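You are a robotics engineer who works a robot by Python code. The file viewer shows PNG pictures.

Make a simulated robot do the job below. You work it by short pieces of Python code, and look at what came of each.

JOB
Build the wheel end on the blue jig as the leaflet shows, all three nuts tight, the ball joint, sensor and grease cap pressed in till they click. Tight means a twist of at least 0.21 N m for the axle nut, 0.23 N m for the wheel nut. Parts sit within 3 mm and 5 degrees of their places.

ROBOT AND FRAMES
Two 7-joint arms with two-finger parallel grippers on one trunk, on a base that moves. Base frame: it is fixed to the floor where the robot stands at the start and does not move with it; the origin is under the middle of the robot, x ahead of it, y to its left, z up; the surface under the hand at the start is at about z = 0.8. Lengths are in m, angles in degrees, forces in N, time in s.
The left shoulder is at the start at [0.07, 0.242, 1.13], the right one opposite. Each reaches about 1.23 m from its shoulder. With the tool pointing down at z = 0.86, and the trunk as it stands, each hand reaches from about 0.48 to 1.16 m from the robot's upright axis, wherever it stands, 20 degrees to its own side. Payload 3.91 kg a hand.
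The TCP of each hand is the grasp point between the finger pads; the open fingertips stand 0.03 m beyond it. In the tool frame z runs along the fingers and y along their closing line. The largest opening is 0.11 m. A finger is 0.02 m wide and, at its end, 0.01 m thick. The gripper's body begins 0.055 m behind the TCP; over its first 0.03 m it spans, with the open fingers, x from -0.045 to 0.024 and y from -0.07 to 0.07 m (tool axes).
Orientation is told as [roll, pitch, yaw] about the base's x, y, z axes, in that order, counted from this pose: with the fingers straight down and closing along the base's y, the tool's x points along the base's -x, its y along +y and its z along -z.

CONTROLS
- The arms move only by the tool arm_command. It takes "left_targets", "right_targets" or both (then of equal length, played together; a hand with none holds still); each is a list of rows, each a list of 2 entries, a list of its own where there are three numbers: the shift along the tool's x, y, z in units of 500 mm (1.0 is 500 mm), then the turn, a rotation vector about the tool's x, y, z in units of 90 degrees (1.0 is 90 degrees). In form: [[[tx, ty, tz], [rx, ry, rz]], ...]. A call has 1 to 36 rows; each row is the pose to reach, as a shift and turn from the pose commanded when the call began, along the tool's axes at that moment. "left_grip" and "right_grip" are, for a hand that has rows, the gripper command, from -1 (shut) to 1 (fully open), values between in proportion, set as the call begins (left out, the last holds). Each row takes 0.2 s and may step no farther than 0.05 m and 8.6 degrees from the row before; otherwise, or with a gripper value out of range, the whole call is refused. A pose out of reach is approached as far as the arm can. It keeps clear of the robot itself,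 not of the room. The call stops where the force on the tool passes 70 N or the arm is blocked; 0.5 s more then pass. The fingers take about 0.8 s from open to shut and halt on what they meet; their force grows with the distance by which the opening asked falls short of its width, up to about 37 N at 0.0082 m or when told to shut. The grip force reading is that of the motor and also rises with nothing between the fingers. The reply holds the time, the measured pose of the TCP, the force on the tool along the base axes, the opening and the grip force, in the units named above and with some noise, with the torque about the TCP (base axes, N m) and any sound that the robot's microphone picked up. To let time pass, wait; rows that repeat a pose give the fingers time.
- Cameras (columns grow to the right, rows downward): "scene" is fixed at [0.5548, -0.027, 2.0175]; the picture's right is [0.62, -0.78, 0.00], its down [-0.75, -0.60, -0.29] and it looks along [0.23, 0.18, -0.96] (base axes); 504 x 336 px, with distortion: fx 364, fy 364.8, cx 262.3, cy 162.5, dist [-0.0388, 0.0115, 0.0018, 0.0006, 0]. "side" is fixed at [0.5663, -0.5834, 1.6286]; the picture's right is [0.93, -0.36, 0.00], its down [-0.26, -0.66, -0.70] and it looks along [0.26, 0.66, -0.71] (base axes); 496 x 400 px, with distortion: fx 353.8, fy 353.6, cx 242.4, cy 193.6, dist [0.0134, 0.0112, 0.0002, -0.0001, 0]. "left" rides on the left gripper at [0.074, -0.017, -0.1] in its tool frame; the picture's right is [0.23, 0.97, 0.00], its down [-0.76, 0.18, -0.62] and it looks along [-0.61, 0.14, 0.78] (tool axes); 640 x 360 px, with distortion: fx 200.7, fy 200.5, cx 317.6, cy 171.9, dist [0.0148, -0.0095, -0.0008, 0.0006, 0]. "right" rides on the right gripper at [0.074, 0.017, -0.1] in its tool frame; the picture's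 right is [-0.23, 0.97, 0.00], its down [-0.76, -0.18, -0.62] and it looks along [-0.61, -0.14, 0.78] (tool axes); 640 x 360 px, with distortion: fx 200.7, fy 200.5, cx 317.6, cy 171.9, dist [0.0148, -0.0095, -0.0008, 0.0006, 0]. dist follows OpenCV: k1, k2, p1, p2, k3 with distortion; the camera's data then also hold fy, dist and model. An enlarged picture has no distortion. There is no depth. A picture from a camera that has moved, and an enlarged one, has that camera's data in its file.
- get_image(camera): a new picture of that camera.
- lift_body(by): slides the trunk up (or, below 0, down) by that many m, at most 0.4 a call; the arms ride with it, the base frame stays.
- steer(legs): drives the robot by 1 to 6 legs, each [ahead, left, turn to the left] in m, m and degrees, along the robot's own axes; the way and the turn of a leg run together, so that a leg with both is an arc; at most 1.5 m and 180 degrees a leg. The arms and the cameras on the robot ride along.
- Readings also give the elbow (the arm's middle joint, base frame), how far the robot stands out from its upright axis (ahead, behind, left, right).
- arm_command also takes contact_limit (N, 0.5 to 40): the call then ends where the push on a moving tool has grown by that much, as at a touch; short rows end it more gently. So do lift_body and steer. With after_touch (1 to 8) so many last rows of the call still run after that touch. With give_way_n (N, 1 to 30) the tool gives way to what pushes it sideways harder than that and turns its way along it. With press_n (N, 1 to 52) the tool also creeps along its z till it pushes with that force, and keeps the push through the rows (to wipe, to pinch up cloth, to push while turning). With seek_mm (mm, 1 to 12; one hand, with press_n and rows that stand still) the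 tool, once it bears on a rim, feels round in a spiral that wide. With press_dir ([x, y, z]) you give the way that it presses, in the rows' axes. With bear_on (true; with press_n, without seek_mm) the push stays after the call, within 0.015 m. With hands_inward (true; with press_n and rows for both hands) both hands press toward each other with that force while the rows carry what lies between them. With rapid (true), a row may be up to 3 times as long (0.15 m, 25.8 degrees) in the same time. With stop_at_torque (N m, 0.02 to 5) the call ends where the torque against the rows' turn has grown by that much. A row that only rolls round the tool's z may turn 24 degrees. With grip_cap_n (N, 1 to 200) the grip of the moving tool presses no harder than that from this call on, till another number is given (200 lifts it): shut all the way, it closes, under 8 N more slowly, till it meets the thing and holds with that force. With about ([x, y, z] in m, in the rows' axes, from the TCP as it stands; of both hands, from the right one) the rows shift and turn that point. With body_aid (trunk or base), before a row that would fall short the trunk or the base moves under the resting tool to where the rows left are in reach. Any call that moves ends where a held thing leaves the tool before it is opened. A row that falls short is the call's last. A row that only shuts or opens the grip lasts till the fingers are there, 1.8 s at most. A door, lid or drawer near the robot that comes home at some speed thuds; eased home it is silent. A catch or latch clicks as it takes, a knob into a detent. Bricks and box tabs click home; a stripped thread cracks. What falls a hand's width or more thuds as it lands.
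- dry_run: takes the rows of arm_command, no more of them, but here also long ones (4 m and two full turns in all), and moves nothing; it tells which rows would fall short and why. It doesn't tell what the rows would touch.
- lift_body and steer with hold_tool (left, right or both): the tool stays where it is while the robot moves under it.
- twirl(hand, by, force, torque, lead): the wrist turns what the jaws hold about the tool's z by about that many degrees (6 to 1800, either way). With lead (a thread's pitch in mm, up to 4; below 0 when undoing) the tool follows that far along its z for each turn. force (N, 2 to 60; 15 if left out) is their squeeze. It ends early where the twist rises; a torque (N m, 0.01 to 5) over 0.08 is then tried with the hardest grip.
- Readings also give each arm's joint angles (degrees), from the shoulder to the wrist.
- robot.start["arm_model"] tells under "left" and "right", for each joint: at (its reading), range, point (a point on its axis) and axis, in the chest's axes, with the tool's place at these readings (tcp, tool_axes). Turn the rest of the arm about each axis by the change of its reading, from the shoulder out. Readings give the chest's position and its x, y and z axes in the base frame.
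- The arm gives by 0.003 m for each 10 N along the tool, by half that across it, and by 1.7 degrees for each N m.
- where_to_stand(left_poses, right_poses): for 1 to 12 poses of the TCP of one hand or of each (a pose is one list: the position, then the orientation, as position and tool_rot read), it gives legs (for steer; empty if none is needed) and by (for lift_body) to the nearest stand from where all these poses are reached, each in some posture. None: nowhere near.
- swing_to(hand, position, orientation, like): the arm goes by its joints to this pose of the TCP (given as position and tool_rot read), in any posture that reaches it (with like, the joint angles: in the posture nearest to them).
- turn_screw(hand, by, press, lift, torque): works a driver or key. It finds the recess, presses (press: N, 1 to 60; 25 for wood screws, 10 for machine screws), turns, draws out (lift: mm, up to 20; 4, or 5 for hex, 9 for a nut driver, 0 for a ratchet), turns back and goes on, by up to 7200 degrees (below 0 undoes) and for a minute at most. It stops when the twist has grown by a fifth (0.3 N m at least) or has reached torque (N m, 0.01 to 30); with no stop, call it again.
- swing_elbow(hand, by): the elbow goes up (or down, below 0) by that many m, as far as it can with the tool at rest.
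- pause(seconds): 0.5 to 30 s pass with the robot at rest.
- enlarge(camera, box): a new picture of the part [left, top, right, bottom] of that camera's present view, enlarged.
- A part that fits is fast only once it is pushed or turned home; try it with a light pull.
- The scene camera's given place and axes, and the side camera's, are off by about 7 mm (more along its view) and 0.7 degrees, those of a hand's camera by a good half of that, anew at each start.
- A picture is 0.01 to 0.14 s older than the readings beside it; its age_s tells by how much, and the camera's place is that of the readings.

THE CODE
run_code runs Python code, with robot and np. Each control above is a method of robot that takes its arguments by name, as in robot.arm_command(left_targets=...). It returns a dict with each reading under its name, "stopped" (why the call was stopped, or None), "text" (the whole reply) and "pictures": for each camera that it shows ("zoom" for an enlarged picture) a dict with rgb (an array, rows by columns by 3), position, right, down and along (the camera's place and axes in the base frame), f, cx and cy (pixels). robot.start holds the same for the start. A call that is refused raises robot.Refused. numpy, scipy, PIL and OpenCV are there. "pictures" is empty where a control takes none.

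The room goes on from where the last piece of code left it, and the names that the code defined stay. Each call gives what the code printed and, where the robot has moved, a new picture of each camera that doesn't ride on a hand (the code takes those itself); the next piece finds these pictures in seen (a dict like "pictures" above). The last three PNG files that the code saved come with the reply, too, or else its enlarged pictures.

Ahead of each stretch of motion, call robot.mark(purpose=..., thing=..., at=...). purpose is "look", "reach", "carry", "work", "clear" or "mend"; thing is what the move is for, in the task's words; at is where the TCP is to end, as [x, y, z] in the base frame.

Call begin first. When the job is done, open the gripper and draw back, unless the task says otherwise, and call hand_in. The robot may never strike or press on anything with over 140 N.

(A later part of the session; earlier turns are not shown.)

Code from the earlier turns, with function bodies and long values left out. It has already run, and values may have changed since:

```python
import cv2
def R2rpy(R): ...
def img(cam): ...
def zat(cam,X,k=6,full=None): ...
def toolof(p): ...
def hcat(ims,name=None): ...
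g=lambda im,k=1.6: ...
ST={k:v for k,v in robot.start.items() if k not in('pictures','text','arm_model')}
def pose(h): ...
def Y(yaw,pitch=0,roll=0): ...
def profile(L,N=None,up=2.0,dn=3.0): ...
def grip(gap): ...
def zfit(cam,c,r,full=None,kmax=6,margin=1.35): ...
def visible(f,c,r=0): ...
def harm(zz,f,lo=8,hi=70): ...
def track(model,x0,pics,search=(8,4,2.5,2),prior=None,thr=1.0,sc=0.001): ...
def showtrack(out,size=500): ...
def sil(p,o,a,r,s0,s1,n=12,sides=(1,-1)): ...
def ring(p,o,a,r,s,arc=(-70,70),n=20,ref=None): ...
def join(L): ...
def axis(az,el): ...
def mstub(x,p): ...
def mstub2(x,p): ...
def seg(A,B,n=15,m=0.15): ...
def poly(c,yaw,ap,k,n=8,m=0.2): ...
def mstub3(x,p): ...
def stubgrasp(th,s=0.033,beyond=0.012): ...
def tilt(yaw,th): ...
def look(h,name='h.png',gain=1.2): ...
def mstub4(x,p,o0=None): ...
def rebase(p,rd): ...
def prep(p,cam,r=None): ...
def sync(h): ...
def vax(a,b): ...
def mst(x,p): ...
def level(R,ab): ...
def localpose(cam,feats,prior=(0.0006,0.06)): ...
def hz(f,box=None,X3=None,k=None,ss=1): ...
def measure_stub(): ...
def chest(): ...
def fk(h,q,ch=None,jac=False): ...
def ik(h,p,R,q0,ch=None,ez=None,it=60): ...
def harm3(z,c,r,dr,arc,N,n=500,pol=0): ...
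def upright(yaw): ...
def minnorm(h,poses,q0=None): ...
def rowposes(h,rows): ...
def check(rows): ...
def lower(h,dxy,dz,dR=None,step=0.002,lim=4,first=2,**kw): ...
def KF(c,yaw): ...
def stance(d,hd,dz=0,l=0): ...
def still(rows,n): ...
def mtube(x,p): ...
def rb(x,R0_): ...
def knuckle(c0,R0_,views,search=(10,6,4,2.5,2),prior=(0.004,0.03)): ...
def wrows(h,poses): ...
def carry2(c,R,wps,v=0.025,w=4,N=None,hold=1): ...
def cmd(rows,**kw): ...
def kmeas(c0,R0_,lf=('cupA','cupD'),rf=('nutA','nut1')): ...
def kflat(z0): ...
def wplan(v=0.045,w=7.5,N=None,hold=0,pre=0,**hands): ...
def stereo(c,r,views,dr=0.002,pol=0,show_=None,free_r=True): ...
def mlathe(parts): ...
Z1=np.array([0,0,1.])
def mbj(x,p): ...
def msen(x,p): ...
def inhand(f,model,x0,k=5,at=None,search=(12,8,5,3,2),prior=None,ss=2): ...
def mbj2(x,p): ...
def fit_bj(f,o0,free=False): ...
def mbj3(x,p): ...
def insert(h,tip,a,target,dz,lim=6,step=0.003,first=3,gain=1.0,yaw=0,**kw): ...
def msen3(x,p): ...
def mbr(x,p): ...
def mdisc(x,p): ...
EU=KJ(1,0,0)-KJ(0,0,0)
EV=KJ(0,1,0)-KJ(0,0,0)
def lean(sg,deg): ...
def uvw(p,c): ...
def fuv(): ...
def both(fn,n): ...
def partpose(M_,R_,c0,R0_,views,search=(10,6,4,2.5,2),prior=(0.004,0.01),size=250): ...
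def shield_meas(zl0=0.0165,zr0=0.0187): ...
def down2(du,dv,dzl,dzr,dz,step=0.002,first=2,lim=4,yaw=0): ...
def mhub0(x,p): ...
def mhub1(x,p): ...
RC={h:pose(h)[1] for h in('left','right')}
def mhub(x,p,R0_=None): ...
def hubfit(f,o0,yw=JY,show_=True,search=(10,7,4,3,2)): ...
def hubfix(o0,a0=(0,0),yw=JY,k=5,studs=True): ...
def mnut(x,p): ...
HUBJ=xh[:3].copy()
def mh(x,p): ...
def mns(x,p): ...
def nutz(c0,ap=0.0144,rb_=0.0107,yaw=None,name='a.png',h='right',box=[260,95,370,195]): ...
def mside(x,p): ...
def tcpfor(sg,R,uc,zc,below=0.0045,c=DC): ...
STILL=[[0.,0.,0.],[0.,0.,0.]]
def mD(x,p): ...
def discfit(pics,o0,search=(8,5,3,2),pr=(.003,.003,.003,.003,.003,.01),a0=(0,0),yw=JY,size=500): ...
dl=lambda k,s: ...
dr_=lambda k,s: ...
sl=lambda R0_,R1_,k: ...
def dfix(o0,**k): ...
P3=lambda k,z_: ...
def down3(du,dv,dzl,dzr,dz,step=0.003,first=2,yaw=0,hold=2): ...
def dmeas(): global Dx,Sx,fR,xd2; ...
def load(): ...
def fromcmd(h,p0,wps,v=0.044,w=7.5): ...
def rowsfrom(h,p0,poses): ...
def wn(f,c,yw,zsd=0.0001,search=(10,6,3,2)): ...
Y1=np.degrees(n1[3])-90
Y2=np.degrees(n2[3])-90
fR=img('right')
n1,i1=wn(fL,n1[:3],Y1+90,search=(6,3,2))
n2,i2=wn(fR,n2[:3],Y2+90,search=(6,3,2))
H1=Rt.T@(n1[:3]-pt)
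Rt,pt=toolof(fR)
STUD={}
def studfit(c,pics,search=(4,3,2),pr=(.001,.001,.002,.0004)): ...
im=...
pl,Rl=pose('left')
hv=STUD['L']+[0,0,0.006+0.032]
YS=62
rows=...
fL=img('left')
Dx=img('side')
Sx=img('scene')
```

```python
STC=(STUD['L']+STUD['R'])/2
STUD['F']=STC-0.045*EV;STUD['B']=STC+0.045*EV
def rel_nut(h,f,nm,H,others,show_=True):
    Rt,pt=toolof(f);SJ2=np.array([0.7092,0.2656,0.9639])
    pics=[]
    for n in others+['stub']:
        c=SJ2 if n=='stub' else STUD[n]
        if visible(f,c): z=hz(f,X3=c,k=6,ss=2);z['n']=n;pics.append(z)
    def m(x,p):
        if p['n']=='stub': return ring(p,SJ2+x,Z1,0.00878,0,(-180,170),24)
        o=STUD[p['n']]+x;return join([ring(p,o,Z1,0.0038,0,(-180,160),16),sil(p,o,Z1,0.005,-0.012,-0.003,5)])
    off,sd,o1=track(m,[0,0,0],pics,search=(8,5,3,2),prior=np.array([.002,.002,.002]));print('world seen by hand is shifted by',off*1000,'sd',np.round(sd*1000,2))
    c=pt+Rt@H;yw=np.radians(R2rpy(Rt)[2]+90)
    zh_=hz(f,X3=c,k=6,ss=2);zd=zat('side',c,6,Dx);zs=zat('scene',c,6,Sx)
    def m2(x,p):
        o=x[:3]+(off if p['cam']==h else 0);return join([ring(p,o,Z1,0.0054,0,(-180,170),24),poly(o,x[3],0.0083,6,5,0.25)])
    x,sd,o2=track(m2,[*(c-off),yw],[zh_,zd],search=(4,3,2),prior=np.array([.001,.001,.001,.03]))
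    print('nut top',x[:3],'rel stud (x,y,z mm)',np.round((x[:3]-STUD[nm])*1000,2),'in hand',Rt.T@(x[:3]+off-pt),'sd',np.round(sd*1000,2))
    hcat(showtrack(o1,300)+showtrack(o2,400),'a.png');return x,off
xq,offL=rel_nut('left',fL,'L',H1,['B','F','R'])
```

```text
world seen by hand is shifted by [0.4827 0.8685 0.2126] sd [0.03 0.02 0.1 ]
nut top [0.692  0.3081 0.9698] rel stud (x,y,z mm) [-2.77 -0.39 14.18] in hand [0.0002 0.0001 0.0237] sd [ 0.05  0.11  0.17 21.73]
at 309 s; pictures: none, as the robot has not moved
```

View /workdir/runs/start0/a.png

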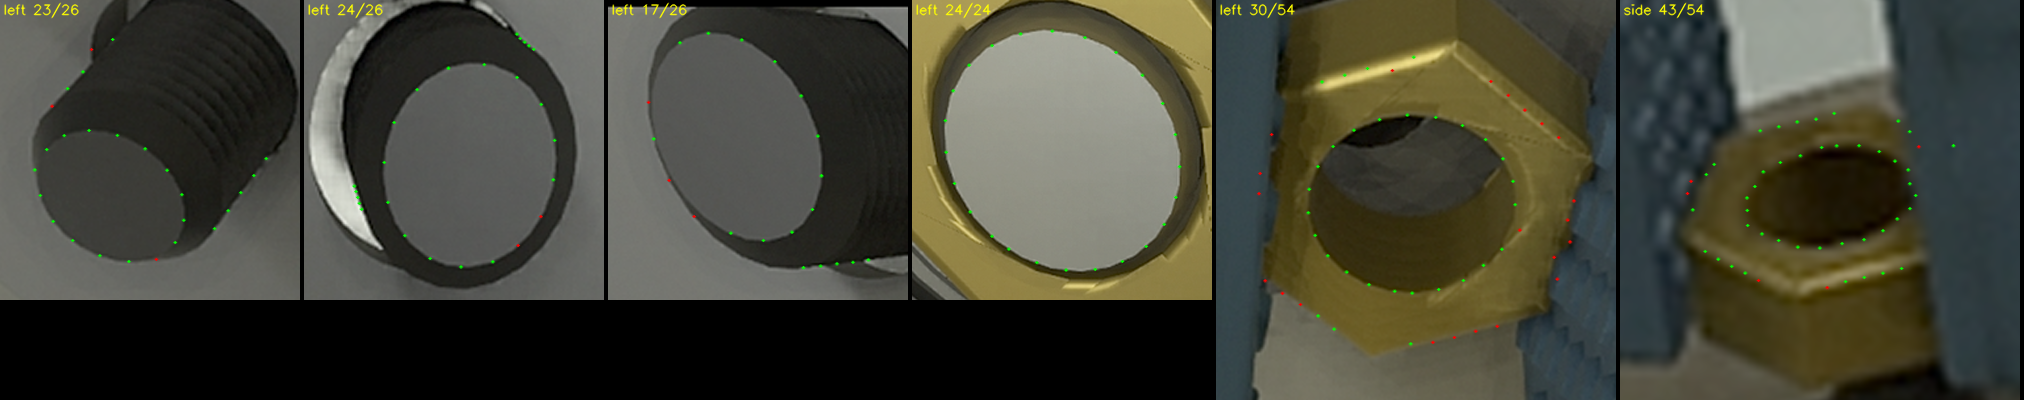

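```python
RC['left']=pose('left')[1];pl,Rl=pose('left')
tipn=xq[:3]+offL-[0,0,0.0084]
r=insert('left',tipn,-Rl[:,2],STUD['L']+offL,0.019,lim=3.5,step=0.0016,first=2)
fL=img('left');Dx=img('side');Sx=img('scene');Rt2,pt2=toolof(fL);print(pt2,R2rpy(Rt2))
hcat([cv2.resize(g(hz(fL,[250,70,390,190])['rgb'],1.3),None,fx=1.5,fy=1.5),cv2.resize(g(zat('side',STUD['L'],6,Dx)['rgb'],1.4),None,fx=1.5,fy=1.5)],'b.png')
```

```text
t 311.6 stopped: stopped in row 12 (left hand): the force on the tool changed by as much as was asked; the commanded pose now lies on the row's line, as far along as the tool got [("left joints allow a turn about the tool's z of", [290.0, -50.0]), ('stops so far', 1), ('stopped in row 12 (left hand)', "the force on the tool changed by as much as was asked; the commanded pose now lies on the row's line, as far along as the tool got")]
  left [0.6951, 0.31, 0.9764] [-0.1, -0.1, 62.1] F [-0.5, 1.0, -0.1] T [0.06, 0.04, 0.01] gap 0.0161 37.1 q [82.1, 42.3, -90.3, 122.3, 81.6, -88.1, 125.0]
[0.6951 0.31   0.9764] [-0.0999 -0.0858 62.07  ]
at 312 s; pictures: scene, side, b.png
```

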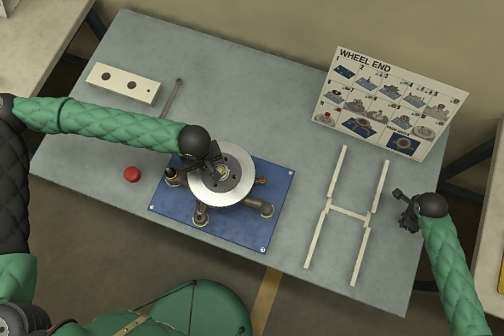

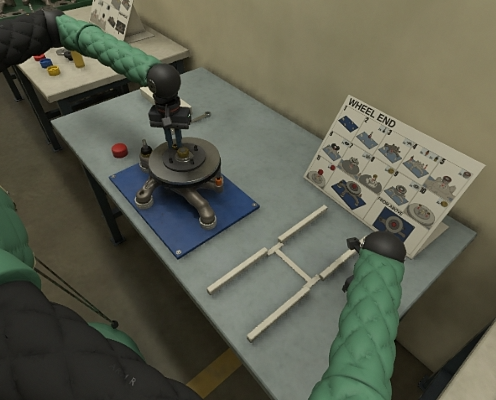

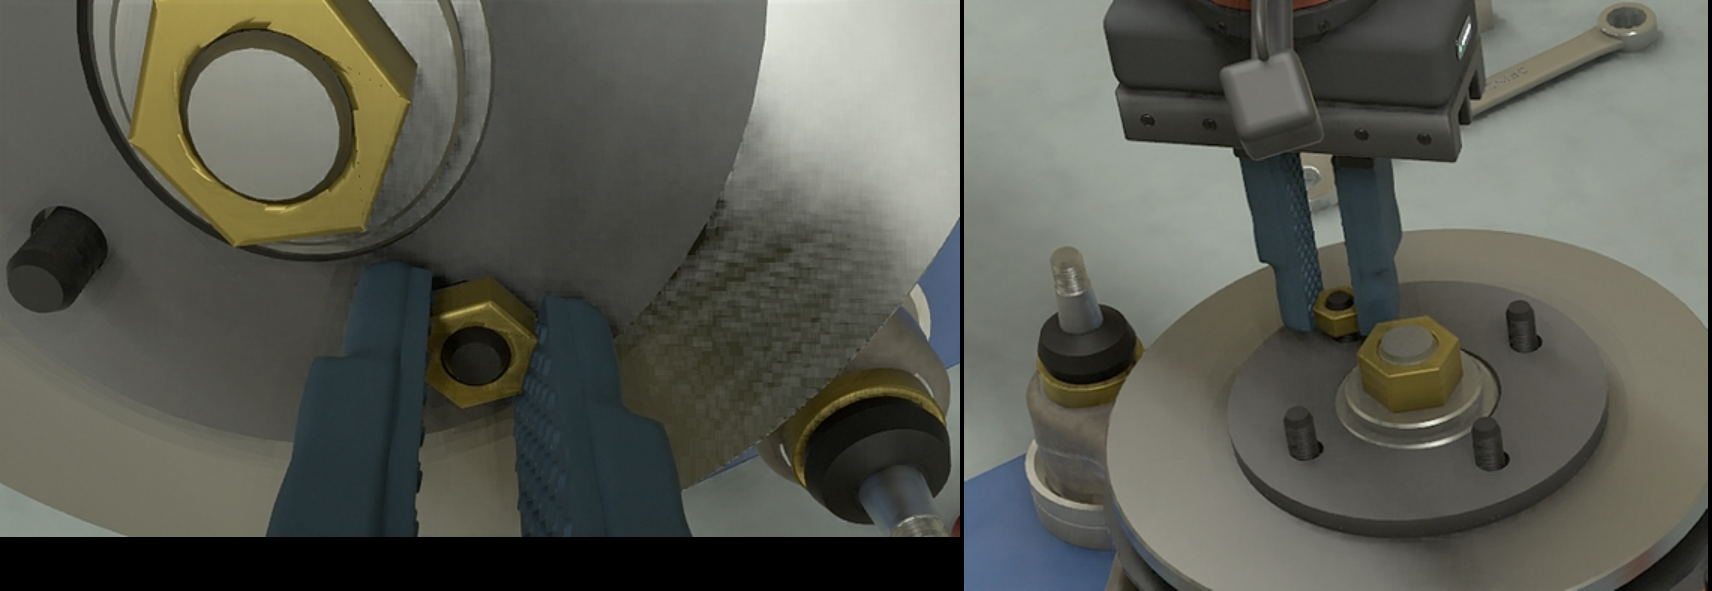

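```python
def rollrows(angles,shifts): return [[(np.asarray(s,float)/0.5).tolist(),[0.,0.,float(a/90)]] for a,s in zip(angles,shifts)]
def sweep(A,w,up=2.0,dn=2.0): return A*profile(abs(A)/w,up=up,dn=dn)
def stroke(h,A,pitch,pre=0,load=0.0,w=20,tq=0.2,**kw):
    an=np.r_[[0]*pre,sweep(A,w)];sh=[[0,0,pitch*a/360+load*min(1,a/40)] for a in an]
    r=cmd({h+'_targets':rollrows(an,sh)},stop_at_torque=tq,**kw);print('elbow',ST[h+'_elbow']);return r
robot.mark(purpose='work',thing='wheel nut',at=[0.6951,0.3098,0.972])
r=stroke('left',276,0.00125,load=0.0005)
fL=img('left');Dx=img('side');Rt2,pt2=toolof(fL);print(pt2,R2rpy(Rt2))
hcat([cv2.resize(g(hz(fL,[250,70,390,190])['rgb'],1.3),None,fx=1.5,fy=1.5),cv2.resize(g(zat('side',STUD['L'],6,Dx)['rgb'],1.4),None,fx=1.5,fy=1.5)],'b.png')
```

```text
t 315.2 stopped: None [("left joints allow a turn about the tool's z of", [20.0, -320.0]), ('stops so far', 1)]
  left [0.6942, 0.3105, 0.9758] [0.2, -0.2, 145.9] F [-8.4, 0.2, 0.3] T [0.05, 0.27, 0.05] gap 0.0161 36.9 q [90.0, 41.8, -99.3, 122.1, 85.0, -82.0, -150.7]
elbow [0.4322, 0.7358, 1.2453]
[0.6942 0.3105 0.9758] [  0.2873  -0.2107 145.8961]
at 315 s; pictures: scene, side, b.png
```

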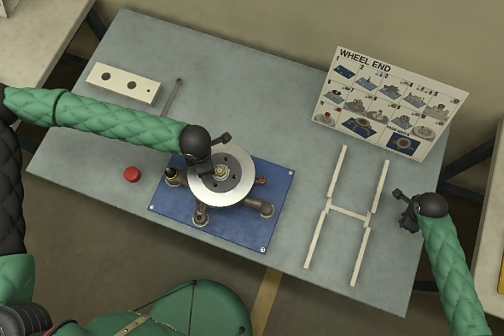

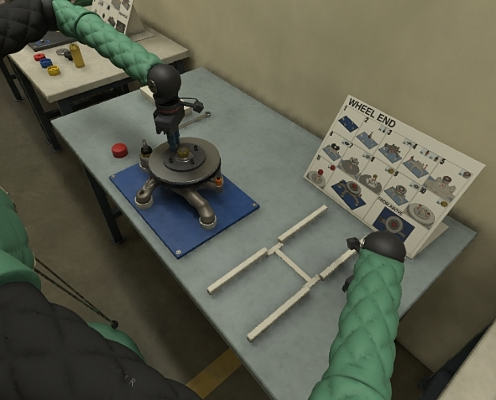

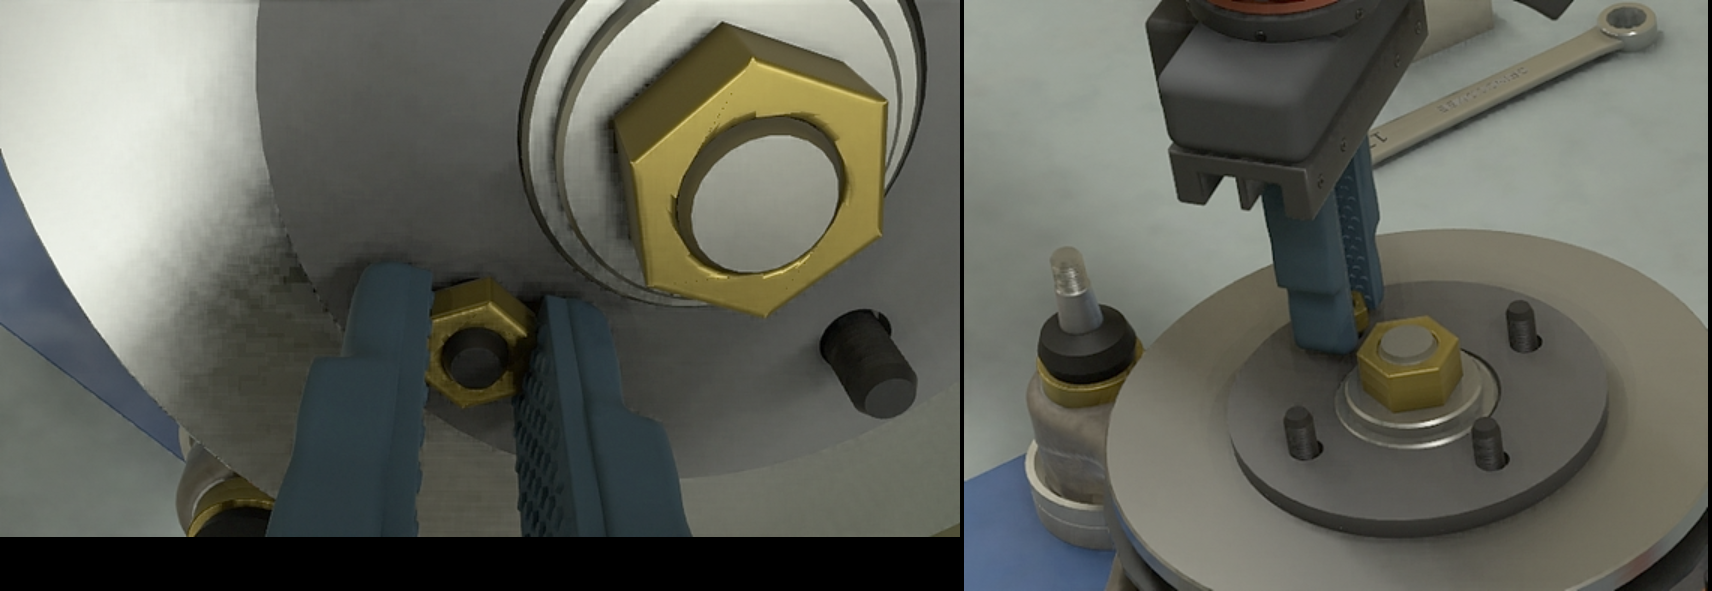

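```python
def back(h,A,lift,dz,dxy=(0,0),gap=0.0245,w=22,pre=2):
    an=np.r_[[0]*pre,sweep(A,w,up=3,dn=3),-abs(A)];sh=[];Rc=RC[h]
    for i,a in enumerate(an):
        k=min(1,(i+1)/pre) ; up_=0 if i<pre-1 else 1
        e=np.clip((abs(a)-(abs(A)-25))/25,0,1)
        sh.append(Rc.T@np.array([dxy[0]*k,dxy[1]*k,up_*lift*(1-e)+dz*e]))
    r=cmd({h+'_targets':rollrows(an,sh)},**{h+'_grip':grip(gap)});print('elbow',ST[h+'_elbow']);return r
def nutnow(h,nm,ztop,others,name='b.png'):
    global Dx
    f=img(h);Dx=img('side');Rt,pt=toolof(f);SJ2=np.array([0.7092,0.2656,0.9639]);pics=[]
    for n in others+['stub']:
        c=SJ2 if n=='stub' else STUD[n]
        if visible(f,c): z=hz(f,X3=c,k=6,ss=2);z['n']=n;pics.append(z)
    def m(x,p):
        if p['n']=='stub': return ring(p,SJ2+x,Z1,0.00878,0,(-180,170),24)
        o=STUD[p['n']]+x;return ring(p,o,Z1,0.0038,0,(-180,160),16) if p['n']==nm else join([ring(p,o,Z1,0.0038,0,(-180,160),16),sil(p,o,Z1,0.005,-0.012,-0.003,5)])
    off,sd,o1=track(m,[0.0005,0.0008,0],pics,search=(8,5,3,2),prior=np.array([.002,.002,.002]))
    c=np.r_[STUD[nm][:2],ztop]+off;zh_=hz(f,X3=c,k=6,ss=2)
    def m2(x,p): return poly(np.r_[c[:2],x[0]+off[2]],x[1],0.0083,6,6,0.25)
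    x,sd,o2=track(m2,[ztop,np.radians(R2rpy(Rt)[2]+90)],[zh_],search=(6,4,2),prior=np.array([.002,.1]))
    tipc=pt+Rt@np.array([0,0,0.027])
    e=(STUD[nm]+off-tipc)[:2]
    print('off',np.round(off*1000,2),'stud - hand xy',np.round(e*1000,2),'tips z',round(pt[2]-0.030-off[2],4),'nut top',round(x[0],4),'flat err',round(np.degrees(x[1])-R2rpy(Rt)[2]-90,1))
    hcat(showtrack(o1,220)+showtrack(o2,400)+[g(zat('side',STUD[nm],6,Dx)['rgb'],1.4)],name);return e,x[0],pt[2]-0.030-off[2]
r=back('left',-300,0.0018,0.0,dxy=(-0.0006,0))
e,zt,ztip=nutnow('left','L',0.9515,['L','B','F','R'])
```

```text
t 320.6 stopped: None [("left joints allow a turn about the tool's z of", [320.0, -20.0]), ('stops so far', 1)]
  left [0.6947, 0.3095, 0.9762] [0.2, 0.2, 86.2] F [0.0, -0.2, -0.2] T [-0.01, -0.02, 0.01] gap 0.0242 0.1 q [81.3, 42.3, -89.3, 122.2, 81.7, -88.8, 149.0]
elbow [0.4229, 0.7353, 1.1859]
off [-0.67  0.57  0.8 ] stud - hand xy [-0.47 -0.35] tips z 0.9454 nut top 0.9532 flat err -3.9
at 321 s; pictures: scene, side, b.png
```

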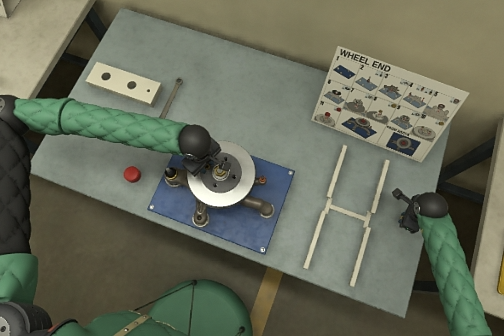

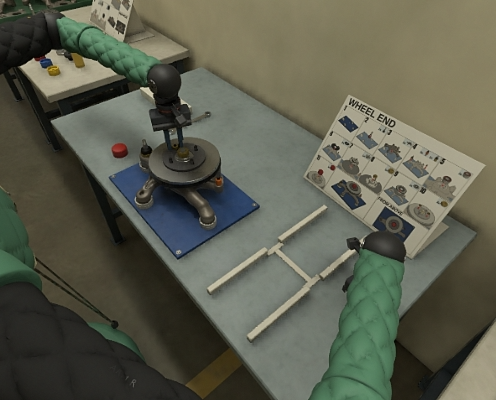

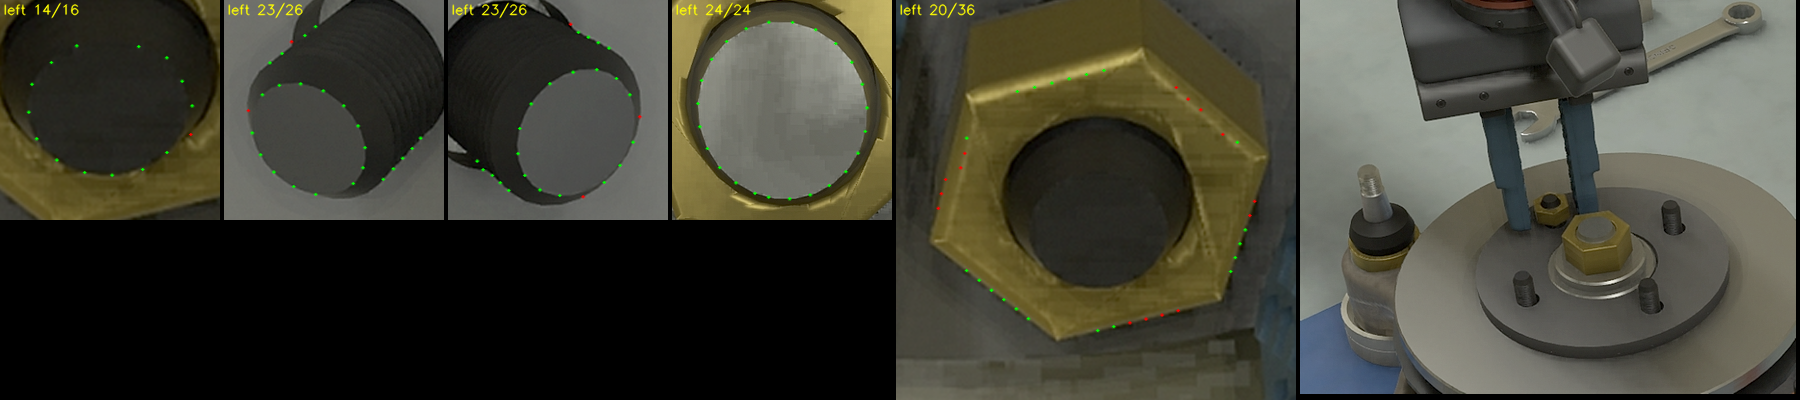

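```python
def nutnow(h,nm,ztop,others,name='b.png'):
    global Dx
    f=img(h);Dx=img('side');Rt,pt=toolof(f);SJ2=np.array([0.7092,0.2656,0.9639]);pics=[]
    for n in others+['stub']:
        c=SJ2 if n=='stub' else STUD[n]
        if visible(f,c): z=hz(f,X3=c,k=6,ss=2);z['n']=n;pics.append(z)
    def m(x,p):
        if p['n']=='stub': return ring(p,SJ2+x,Z1,0.00878,0,(-180,170),24)
        o=STUD[p['n']]+x;return ring(p,o,Z1,0.0038,0,(90,270),16) if p['n']==nm else join([ring(p,o,Z1,0.0038,0,(-180,160),16),sil(p,o,Z1,0.005,-0.012,-0.003,5)])
    off,sd,o1=track(m,[0,0.0005,0.0005],pics,search=(8,5,3,2),prior=np.array([.002,.002,.002]))
    c=np.r_[STUD[nm][:2],ztop]+off;zh_=hz(f,X3=c,k=6,ss=2)
    def m2(x,p): return ring(p,np.r_[c[:2],x[0]+off[2]],Z1,x[1],0,(-75,75),24)
    x,sd,o2=track(m2,[ztop,0.0053],[zh_],search=(6,4,2),prior=np.array([.002,.00005]))
    zd=zat('side',STUD[nm],6,Dx)
    def m3(x,p): return join([ring(p,np.r_[STUD[nm][:2],x[0]],Z1,0.0053,0,(-70,70),12),poly(np.r_[STUD[nm][:2],x[0]],x[1],0.0083,6,5,0.25)])
    x3,sd,o3=track(m3,[x[0],np.radians(R2rpy(Rt)[2]+90)],[zd],search=(3,2),prior=np.array([.002,.1]))
    tipc=pt+Rt@np.array([0,0,0.027])
    e=(STUD[nm]+off-tipc)[:2]
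    print('off',np.round(off*1000,2),'stud - hand xy',np.round(e*1000,2),'tips z',round(pt[2]-0.030-off[2],4),'nut top',round(x[0],4),'side',round(x3[0],4),'flat err',round(np.degrees(x3[1])-R2rpy(Rt)[2]-90,1))
    hcat(showtrack(o1,200)+showtrack(o2,300)+showtrack(o3,300)+[g(zd['rgb'],1.4)],name);return e,x[0],pt[2]-0.030-off[2]
e,zt,ztip=nutnow('left','L',0.9515,['L','B','F','R'])
```

```text
off [-0.66  0.57  0.78] stud - hand xy [-0.46 -0.35] tips z 0.9454 nut top 0.9525 side 0.9524 flat err -0.4
at 321 s; pictures: b.png
```

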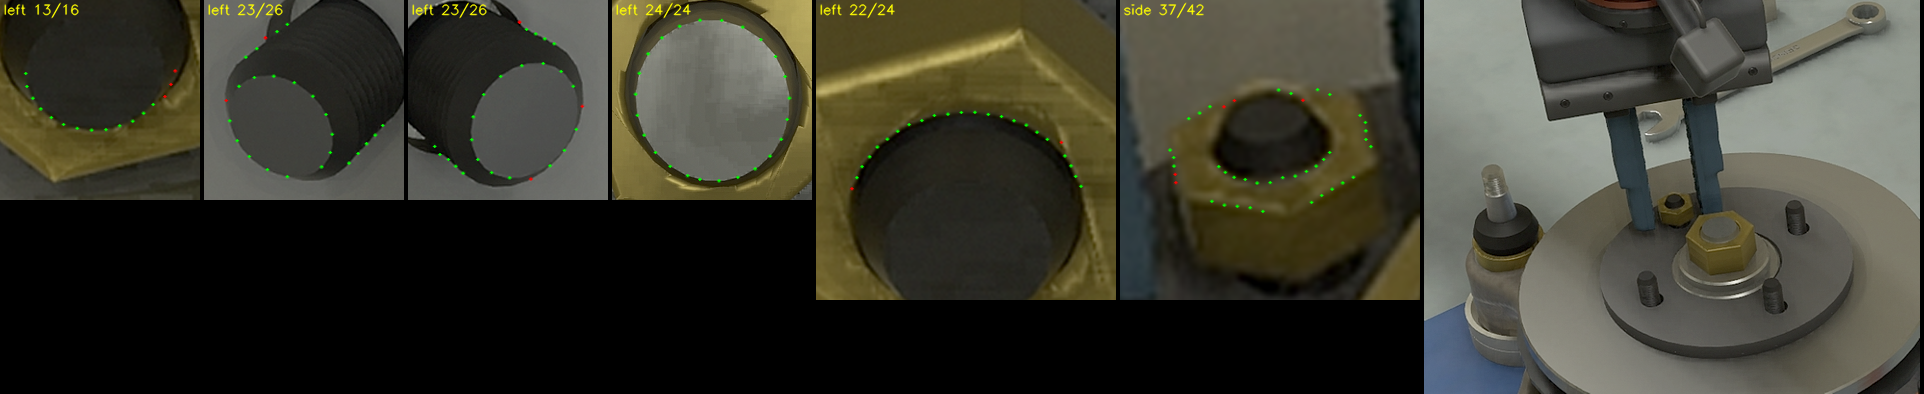

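```python
r=stroke('left',300,0.0015,pre=3,left_grip=-1)
if r['stopped'] is None:
    r=back('left',-300,0.0028,0.0,dxy=(0,0))
    e,zt,ztip=nutnow('left','L',0.9513,['L','B','F','R'])
```

```text
t 325.2 stopped: None [("left joints allow a turn about the tool's z of", [20.0, -320.0]), ('stops so far', 1)]
  left [0.695, 0.3098, 0.9746] [0.4, -0.2, 146.1] F [-2.6, -2.7, -0.1] T [-0.03, -0.02, -0.01] gap 0.0162 37.2 q [90.0, 41.8, -99.4, 122.1, 85.0, -81.8, -150.4]
elbow [0.4321, 0.7387, 1.2415]
t 330.1 stopped: None [("left joints allow a turn about the tool's z of", [320.0, -20.0]), ('stops so far', 1)]
  left [0.6942, 0.3118, 0.9738] [0.2, 0.1, 86.1] F [-0.2, 0.5, 0.7] T [-0.02, 0.0, 0.0] gap 0.0241 0.0 q [81.6, 42.3, -89.8, 122.2, 81.7, -88.5, 148.9]
elbow [0.4233, 0.7364, 1.1878]
off [-0.63  1.41  1.86] stud - hand xy [ 0.1  -1.82] tips z 0.9419 nut top 0.9515 side 0.9513 flat err -1.4
at 330 s; pictures: scene, side, b.png
```

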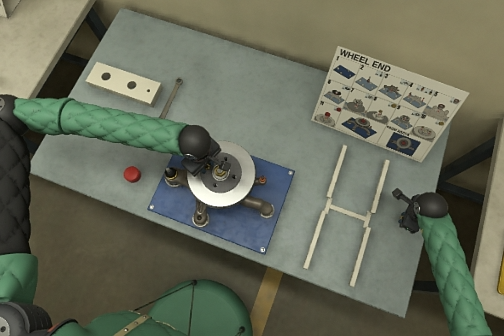

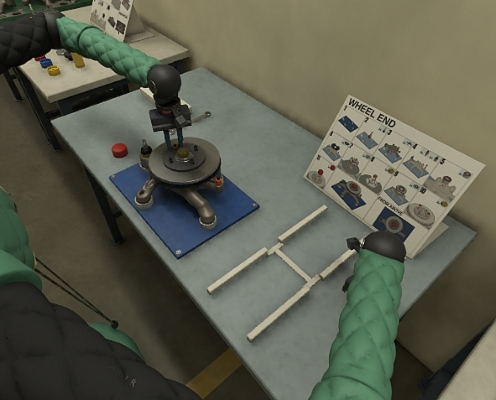

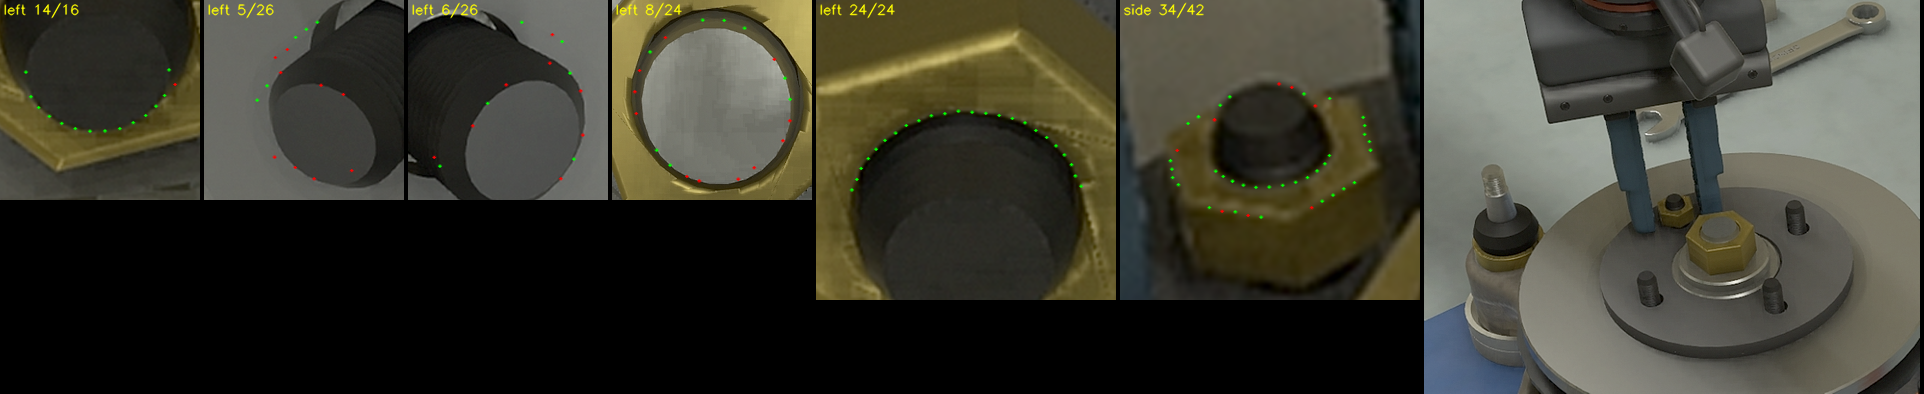

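```python
SJ2=np.array([0.7092,0.2656,0.9639])
def handoff(h,nm,others):
    f=img(h);pics=[]
    for n in others+['stub']:
        c=SJ2 if n=='stub' else STUD[n]
        if visible(f,c): z=hz(f,X3=c,k=6,ss=2);z['n']=n;pics.append(z)
    def m(x,p):
        if p['n']=='stub': return ring(p,SJ2+x,Z1,0.00878,0,(-180,170),24)
        o=STUD[p['n']]+x;return ring(p,o,Z1,0.0038,0,(90,270),16) if p['n']==nm else join([ring(p,o,Z1,0.0038,0,(-180,160),16),sil(p,o,Z1,0.005,-0.012,-0.003,5)])
    best=None
    for x0 in [(0,0,0)]+[(a*0.0013,b*0.0013,0.0003) for a in(-1,0,1) for b in(-1,0,1) if (a,b)!=(0,0)]:
        off,sd,o1=track(m,x0,pics,search=(8,5,3,2),prior=np.array([.004,.004,.002]));sc_=sum(o[2].sum() for o in o1)/sum(len(o[2]) for o in o1)
        if best is None or sc_>best[0]: best=(sc_,off,o1)
        if sc_>0.8: break
    return f,best
def nutnow(h,nm,ztop,others,name='b.png'):
    global Dx
    f,(sc_,off,o1)=handoff(h,nm,others);Dx=img('side');Rt,pt=toolof(f)
    c=np.r_[STUD[nm][:2],ztop]+off;zh_=hz(f,X3=c,k=6,ss=2)
    def m2(x,p): return ring(p,np.r_[c[:2],x[0]+off[2]],Z1,x[1],0,(-75,75),24)
    x,sd,o2=track(m2,[ztop,0.0053],[zh_],search=(6,4,2),prior=np.array([.002,.00005]))
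    zd=zat('side',STUD[nm],6,Dx)
    def m3(x,p): return join([ring(p,np.r_[STUD[nm][:2],x[0]],Z1,0.0053,0,(-70,70),12),poly(np.r_[STUD[nm][:2],x[0]],x[1],0.0083,6,5,0.25)])
    x3,sd,o3=track(m3,[x[0],np.radians(R2rpy(Rt)[2]+90)],[zd],search=(3,2),prior=np.array([.002,.1]))
    e=(STUD[nm]+off-(pt+Rt@np.array([0,0,0.027])))[:2]
    print('score',round(sc_,2),'pt',pt,'off',np.round(off*1000,2),'stud - hand xy',np.round(e*1000,2),'tips z',round(pt[2]-0.030-off[2],4),'nut top',round(x[0],4),'side',round(x3[0],4),'flat err',round(np.degrees(x3[1])-R2rpy(Rt)[2]-90,1))
    hcat(showtrack(o1,200)+showtrack(o2,300)+showtrack(o3,300)+[g(zd['rgb'],1.4)],name);return e,x[0],pt[2]-0.030-off[2]
e,zt,ztip=nutnow('left','L',0.9513,['L','B','F','R'])
```

```text
score 0.91 pt [0.6942 0.3118 0.9738] off [-0.99  2.51  0.15] stud - hand xy [-0.26 -0.72] tips z 0.9437 nut top 0.9512 side 0.9513 flat err -1.9
at 330 s; pictures: b.png
```

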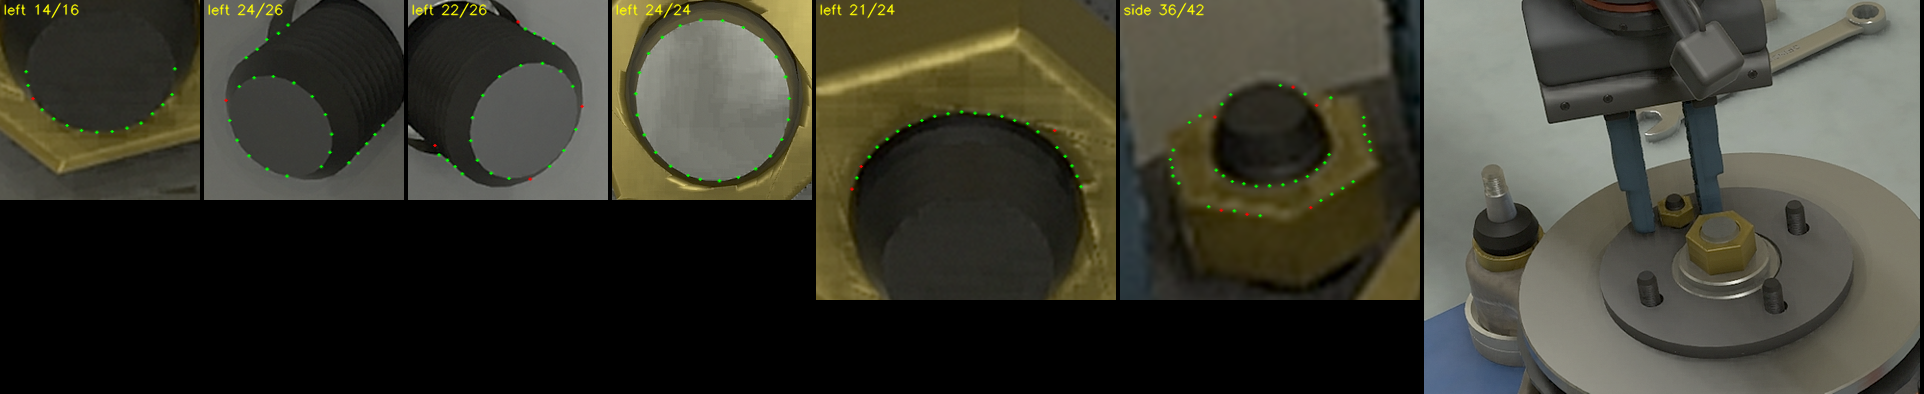

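```python
r=stroke('left',300,0.0015,pre=3,left_grip=-1)
if r['stopped'] is None:
    r=back('left',-300,0.0042,0.0005,dxy=(-0.0002,-0.0004))
    e,zt,ztip=nutnow('left','L',0.9500,['L','B','F','R'])
    if r['stopped'] is None and np.linalg.norm(e)<0.0013 and zt>0.9495 and 0.9422<ztip<0.945:
        r=stroke('left',300,0.0015,pre=3,left_grip=-1)
        if r['stopped'] is None:
            zend=ztip-0.00125
            r=back('left',-300,0.9467-zend,0.9425-zend,dxy=tuple(e*0.6))
            e,zt,ztip=nutnow('left','L',0.9488,['L','B','F','R'],'c.png')
```

```text
t 334.9 stopped: None [("left joints allow a turn about the tool's z of", [20.0, -320.0]), ('stops so far', 1)]
  left [0.6943, 0.3118, 0.9729] [0.3, -0.4, 146.1] F [-5.5, 0.2, 6.5] T [0.03, 0.16, -0.03] gap 0.0161 37.2 q [90.0, 41.7, -100.0, 122.0, 84.7, -81.6, -150.4]
elbow [0.4322, 0.7337, 1.2462]
t 340.6 stopped: None [("left joints allow a turn about the tool's z of", [320.0, -20.0]), ('stops so far', 1)]
  left [0.6945, 0.3104, 0.9741] [0.4, 0.2, 86.0] F [0.0, 0.5, -0.8] T [0.01, 0.01, 0.01] gap 0.0239 0.0 q [81.1, 42.2, -89.5, 122.1, 81.4, -88.6, 148.7]
elbow [0.4216, 0.7374, 1.1855]
score 0.91 pt [0.6945 0.3104 0.9741] off [-0.45  2.05  0.54] stud - hand xy [0.08 0.21] tips z 0.9436 nut top 0.9499 side 0.95 flat err 0.3
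t 345.6 stopped: None [("left joints allow a turn about the tool's z of", [20.0, -320.0]), ('stops so far', 1)]
  left [0.6943, 0.3095, 0.973] [0.3, -0.3, 145.7] F [-4.7, 2.4, 0.5] T [0.12, 0.08, 0.01] gap 0.0162 37.1 q [90.5, 41.7, -100.3, 122.1, 84.9, -81.2, -150.6]
elbow [0.4335, 0.7367, 1.245]
t 350.8 stopped: None [("left joints allow a turn about the tool's z of", [320.0, -20.0]), ('stops so far', 1)]
  left [0.696, 0.309, 0.972] [0.4, 0.2, 86.2] F [0.8, 0.0, 0.0] T [0.01, 0.0, -0.03] gap 0.0244 0.1 q [81.5, 42.2, -90.1, 121.9, 81.5, -88.2, 148.8]
elbow [0.4269, 0.7339, 1.1884]
score 0.88 pt [0.696 0.309 0.972] off [ 0.22  0.49 -0.17] stud - hand xy [-0.78  0.07] tips z 0.9422 nut top 0.9487 side 0.9486 flat err -0.8
at 351 s; pictures: scene, side, b.png, c.png
```

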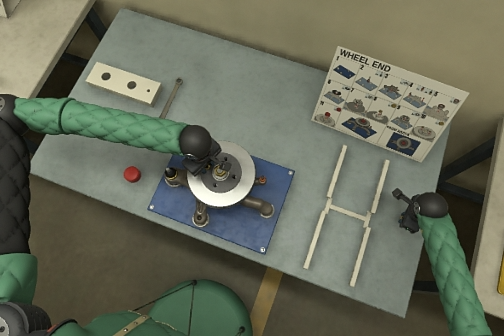

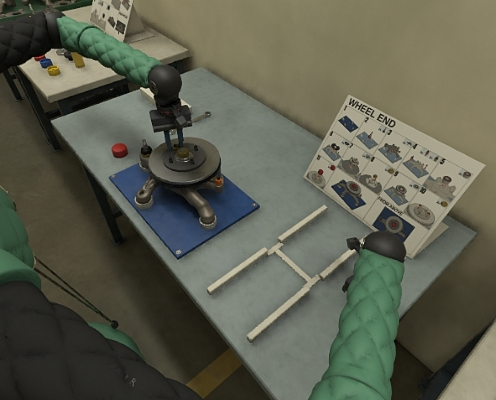

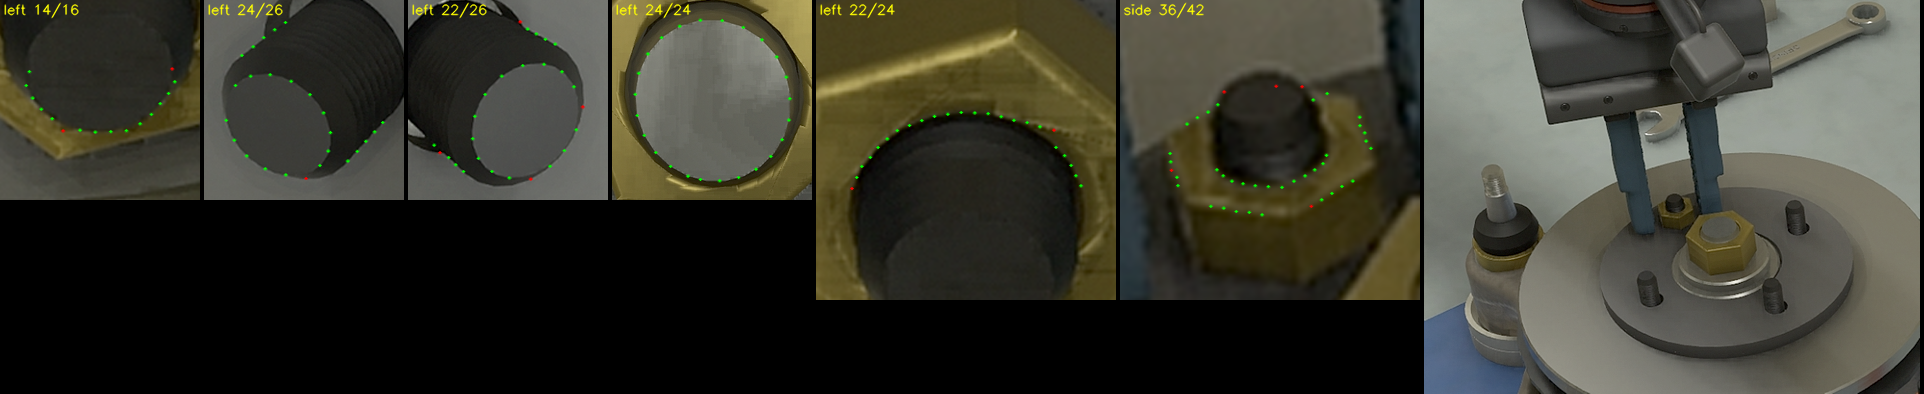

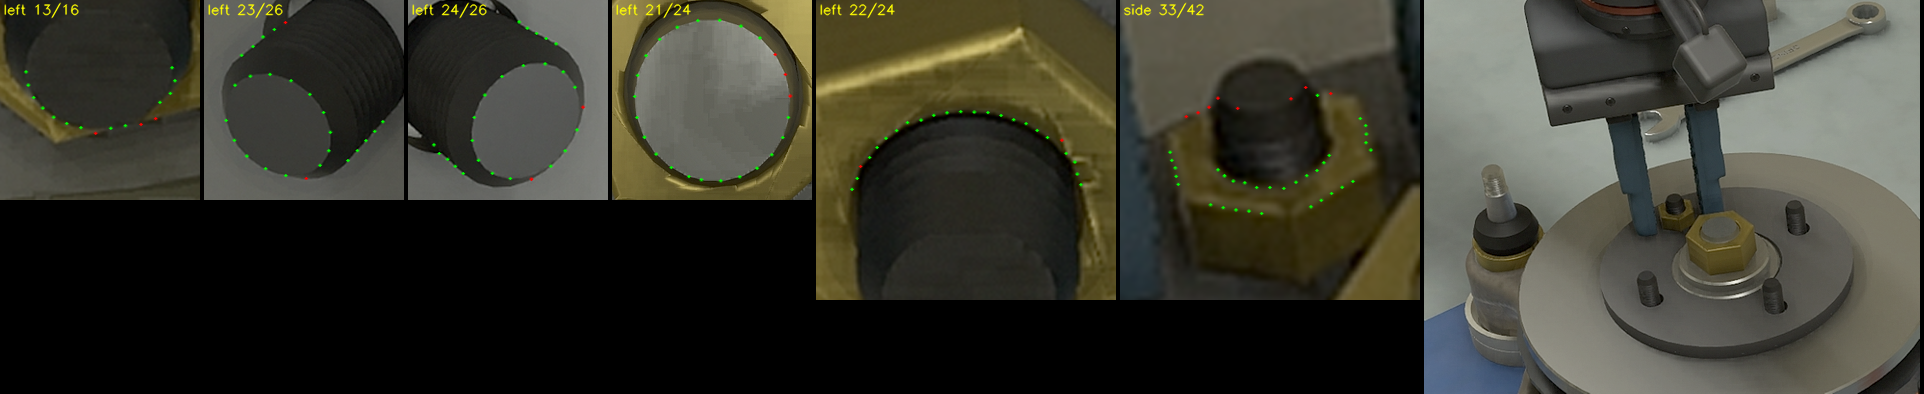

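```python
def laststroke(h,fast,tq=0.16,pre=3,slow=3.0,lim=312,**kw):
    a=list(sweep(fast,20,up=2,dn=3));an=[0]*pre+a
    while len(an)<36 and an[-1]+slow<=lim: an.append(an[-1]+slow)
    r=cmd({h+'_targets':rollrows(an,[[0,0,0.0015*x/360] for x in an])},stop_at_torque=tq,**kw);return r,an
y0=ST['left_tool_rot'][2]
r,an=laststroke('left',195,left_grip=-1);print(an[-1],'turned',(y0-ST['left_tool_rot'][2])%360)
```

```text
t 359.8 stopped: None [("left joints allow a turn about the tool's z of", [60.0, -280.0]), ('stops so far', 1)]
  left [0.6943, 0.3101, 0.9704] [0.3, -0.4, -169.0] F [-1.4, -3.5, -0.5] T [-0.09, -0.05, 0.03] gap 0.0162 37.2 q [90.0, 41.9, -99.6, 122.1, 84.8, -81.5, -105.5]
255.0 turned 255.2
at 360 s; pictures: scene, side
```

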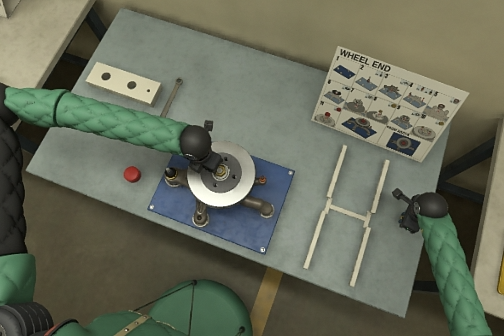

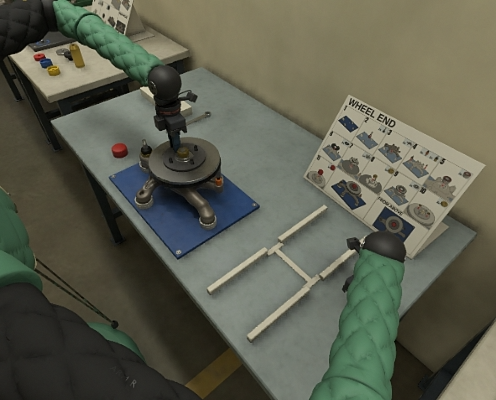

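```python
def creep(h,step,n,tq):
    y0=ST[h+'_tool_rot'][2];an=step*np.arange(1,n+1)
    r=cmd({h+'_targets':rollrows(an,[[0,0,0.0015*x/360] for x in an])},stop_at_torque=tq);print('turned',(y0-ST[h+'_tool_rot'][2])%360);return r
r=creep('left',1.6,34,0.30);print(r['text'][:600])
print([robot.get_image(camera='left').get('left_ft_torque') for i in range(4)])
```

```text
t 364.0 stopped: stopped in row 12 (left hand): the torque grew by the amount asked; the commanded pose is now the measured one [("left joints allow a turn about the tool's z of", [50.0, -290.0]), ('stops so far', 1), ('stopped in row 12 (left hand)', 'the torque grew by the amount asked; the commanded pose is now the measured one')]
  left [0.6945, 0.31, 0.9705] [0.2, -0.3, 174.8] F [0.6, 1.4, 0.5] T [0.05, 0.0, 0.02] gap 0.0162 37.1 q [90.0, 41.7, -99.6, 122.0, 84.8, -81.7, -121.8]
turned 16.19999999999999
clock: 364.0
left_position: [0.6945, 0.31, 0.9705]
left_tool_rot: [0.2, -0.3, 174.8]
left_ft_force: [0.6, 1.4, 0.5]
left_ft_torque: [0.05, 0.0, 0.02]
left_finger_gap: 0.0162
left_finger_force: 37.1
left_joint angles: [90.0, 41.7, -99.6, 122.0, 84.8, -81.7, -121.8]
left_elbow: [0.4315, 0.7365, 1.2441]
right_position: [0.9945, -0.2837, 0.8296]
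right_tool_rot: [0.3, -0.1, -80.0]
right_ft_force: [0.1, -0.1, -0.2]
right_ft_torque: [0.0, -0.02, 0.02]
right_finger_gap: 0.0162
right_finger_force: 36.8
right_joint angles: [63.3, 69.6, -79.4, 94.5, -100.9, 75.8, -57.4]
right_elbow: [0.6045, -0.5869, 1.1
[None, None, None, None]
at 364 s; pictures: scene, side
```

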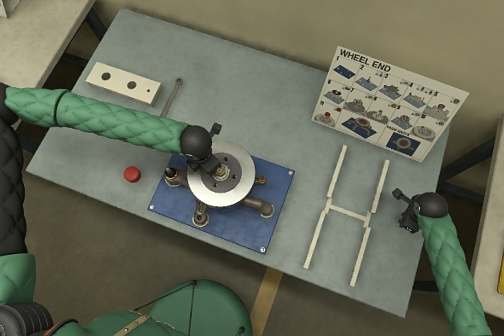

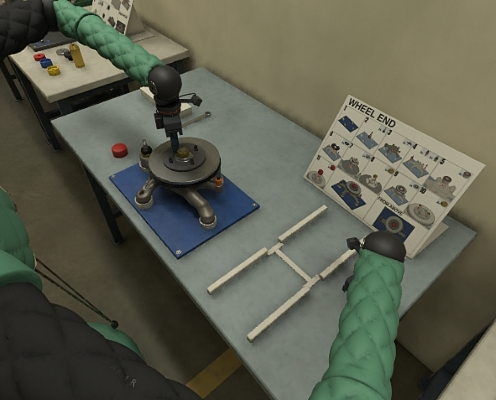

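```python
r=creep('left',0.5,14,0.34)
e,zt,ztip=nutnow('left','L',0.9475,['B','F','R'])
fL=img('left');hcat([cv2.resize(g(hz(fL,[250,70,390,190])['rgb'],1.3),None,fx=1.5,fy=1.5)],'c.png')
```

```text
t 365.3 stopped: stopped in row 4 (left hand): the torque grew by the amount asked; the commanded pose is now the measured one [("left joints allow a turn about the tool's z of", [50.0, -290.0]), ('stops so far', 1), ('stopped in row 4 (left hand)', 'the torque grew by the amount asked; the commanded pose is now the measured one')]
  left [0.6945, 0.3099, 0.9705] [0.0, -0.4, 173.9] F [-0.3, 1.6, 0.5] T [-0.02, 0.05, -0.13] gap 0.0162 37.4 q [90.0, 41.6, -99.5, 122.0, 84.8, -81.8, -122.5]
turned 0.9000000000000057
score 0.83 pt [0.6945 0.3099 0.9705] off [-1.37  1.3  -0.79] stud - hand xy [-0.87 -0.07] tips z 0.9413 nut top 0.9472 side 0.9477 flat err 0.6
at 365 s; pictures: scene, side, b.png, c.png
```

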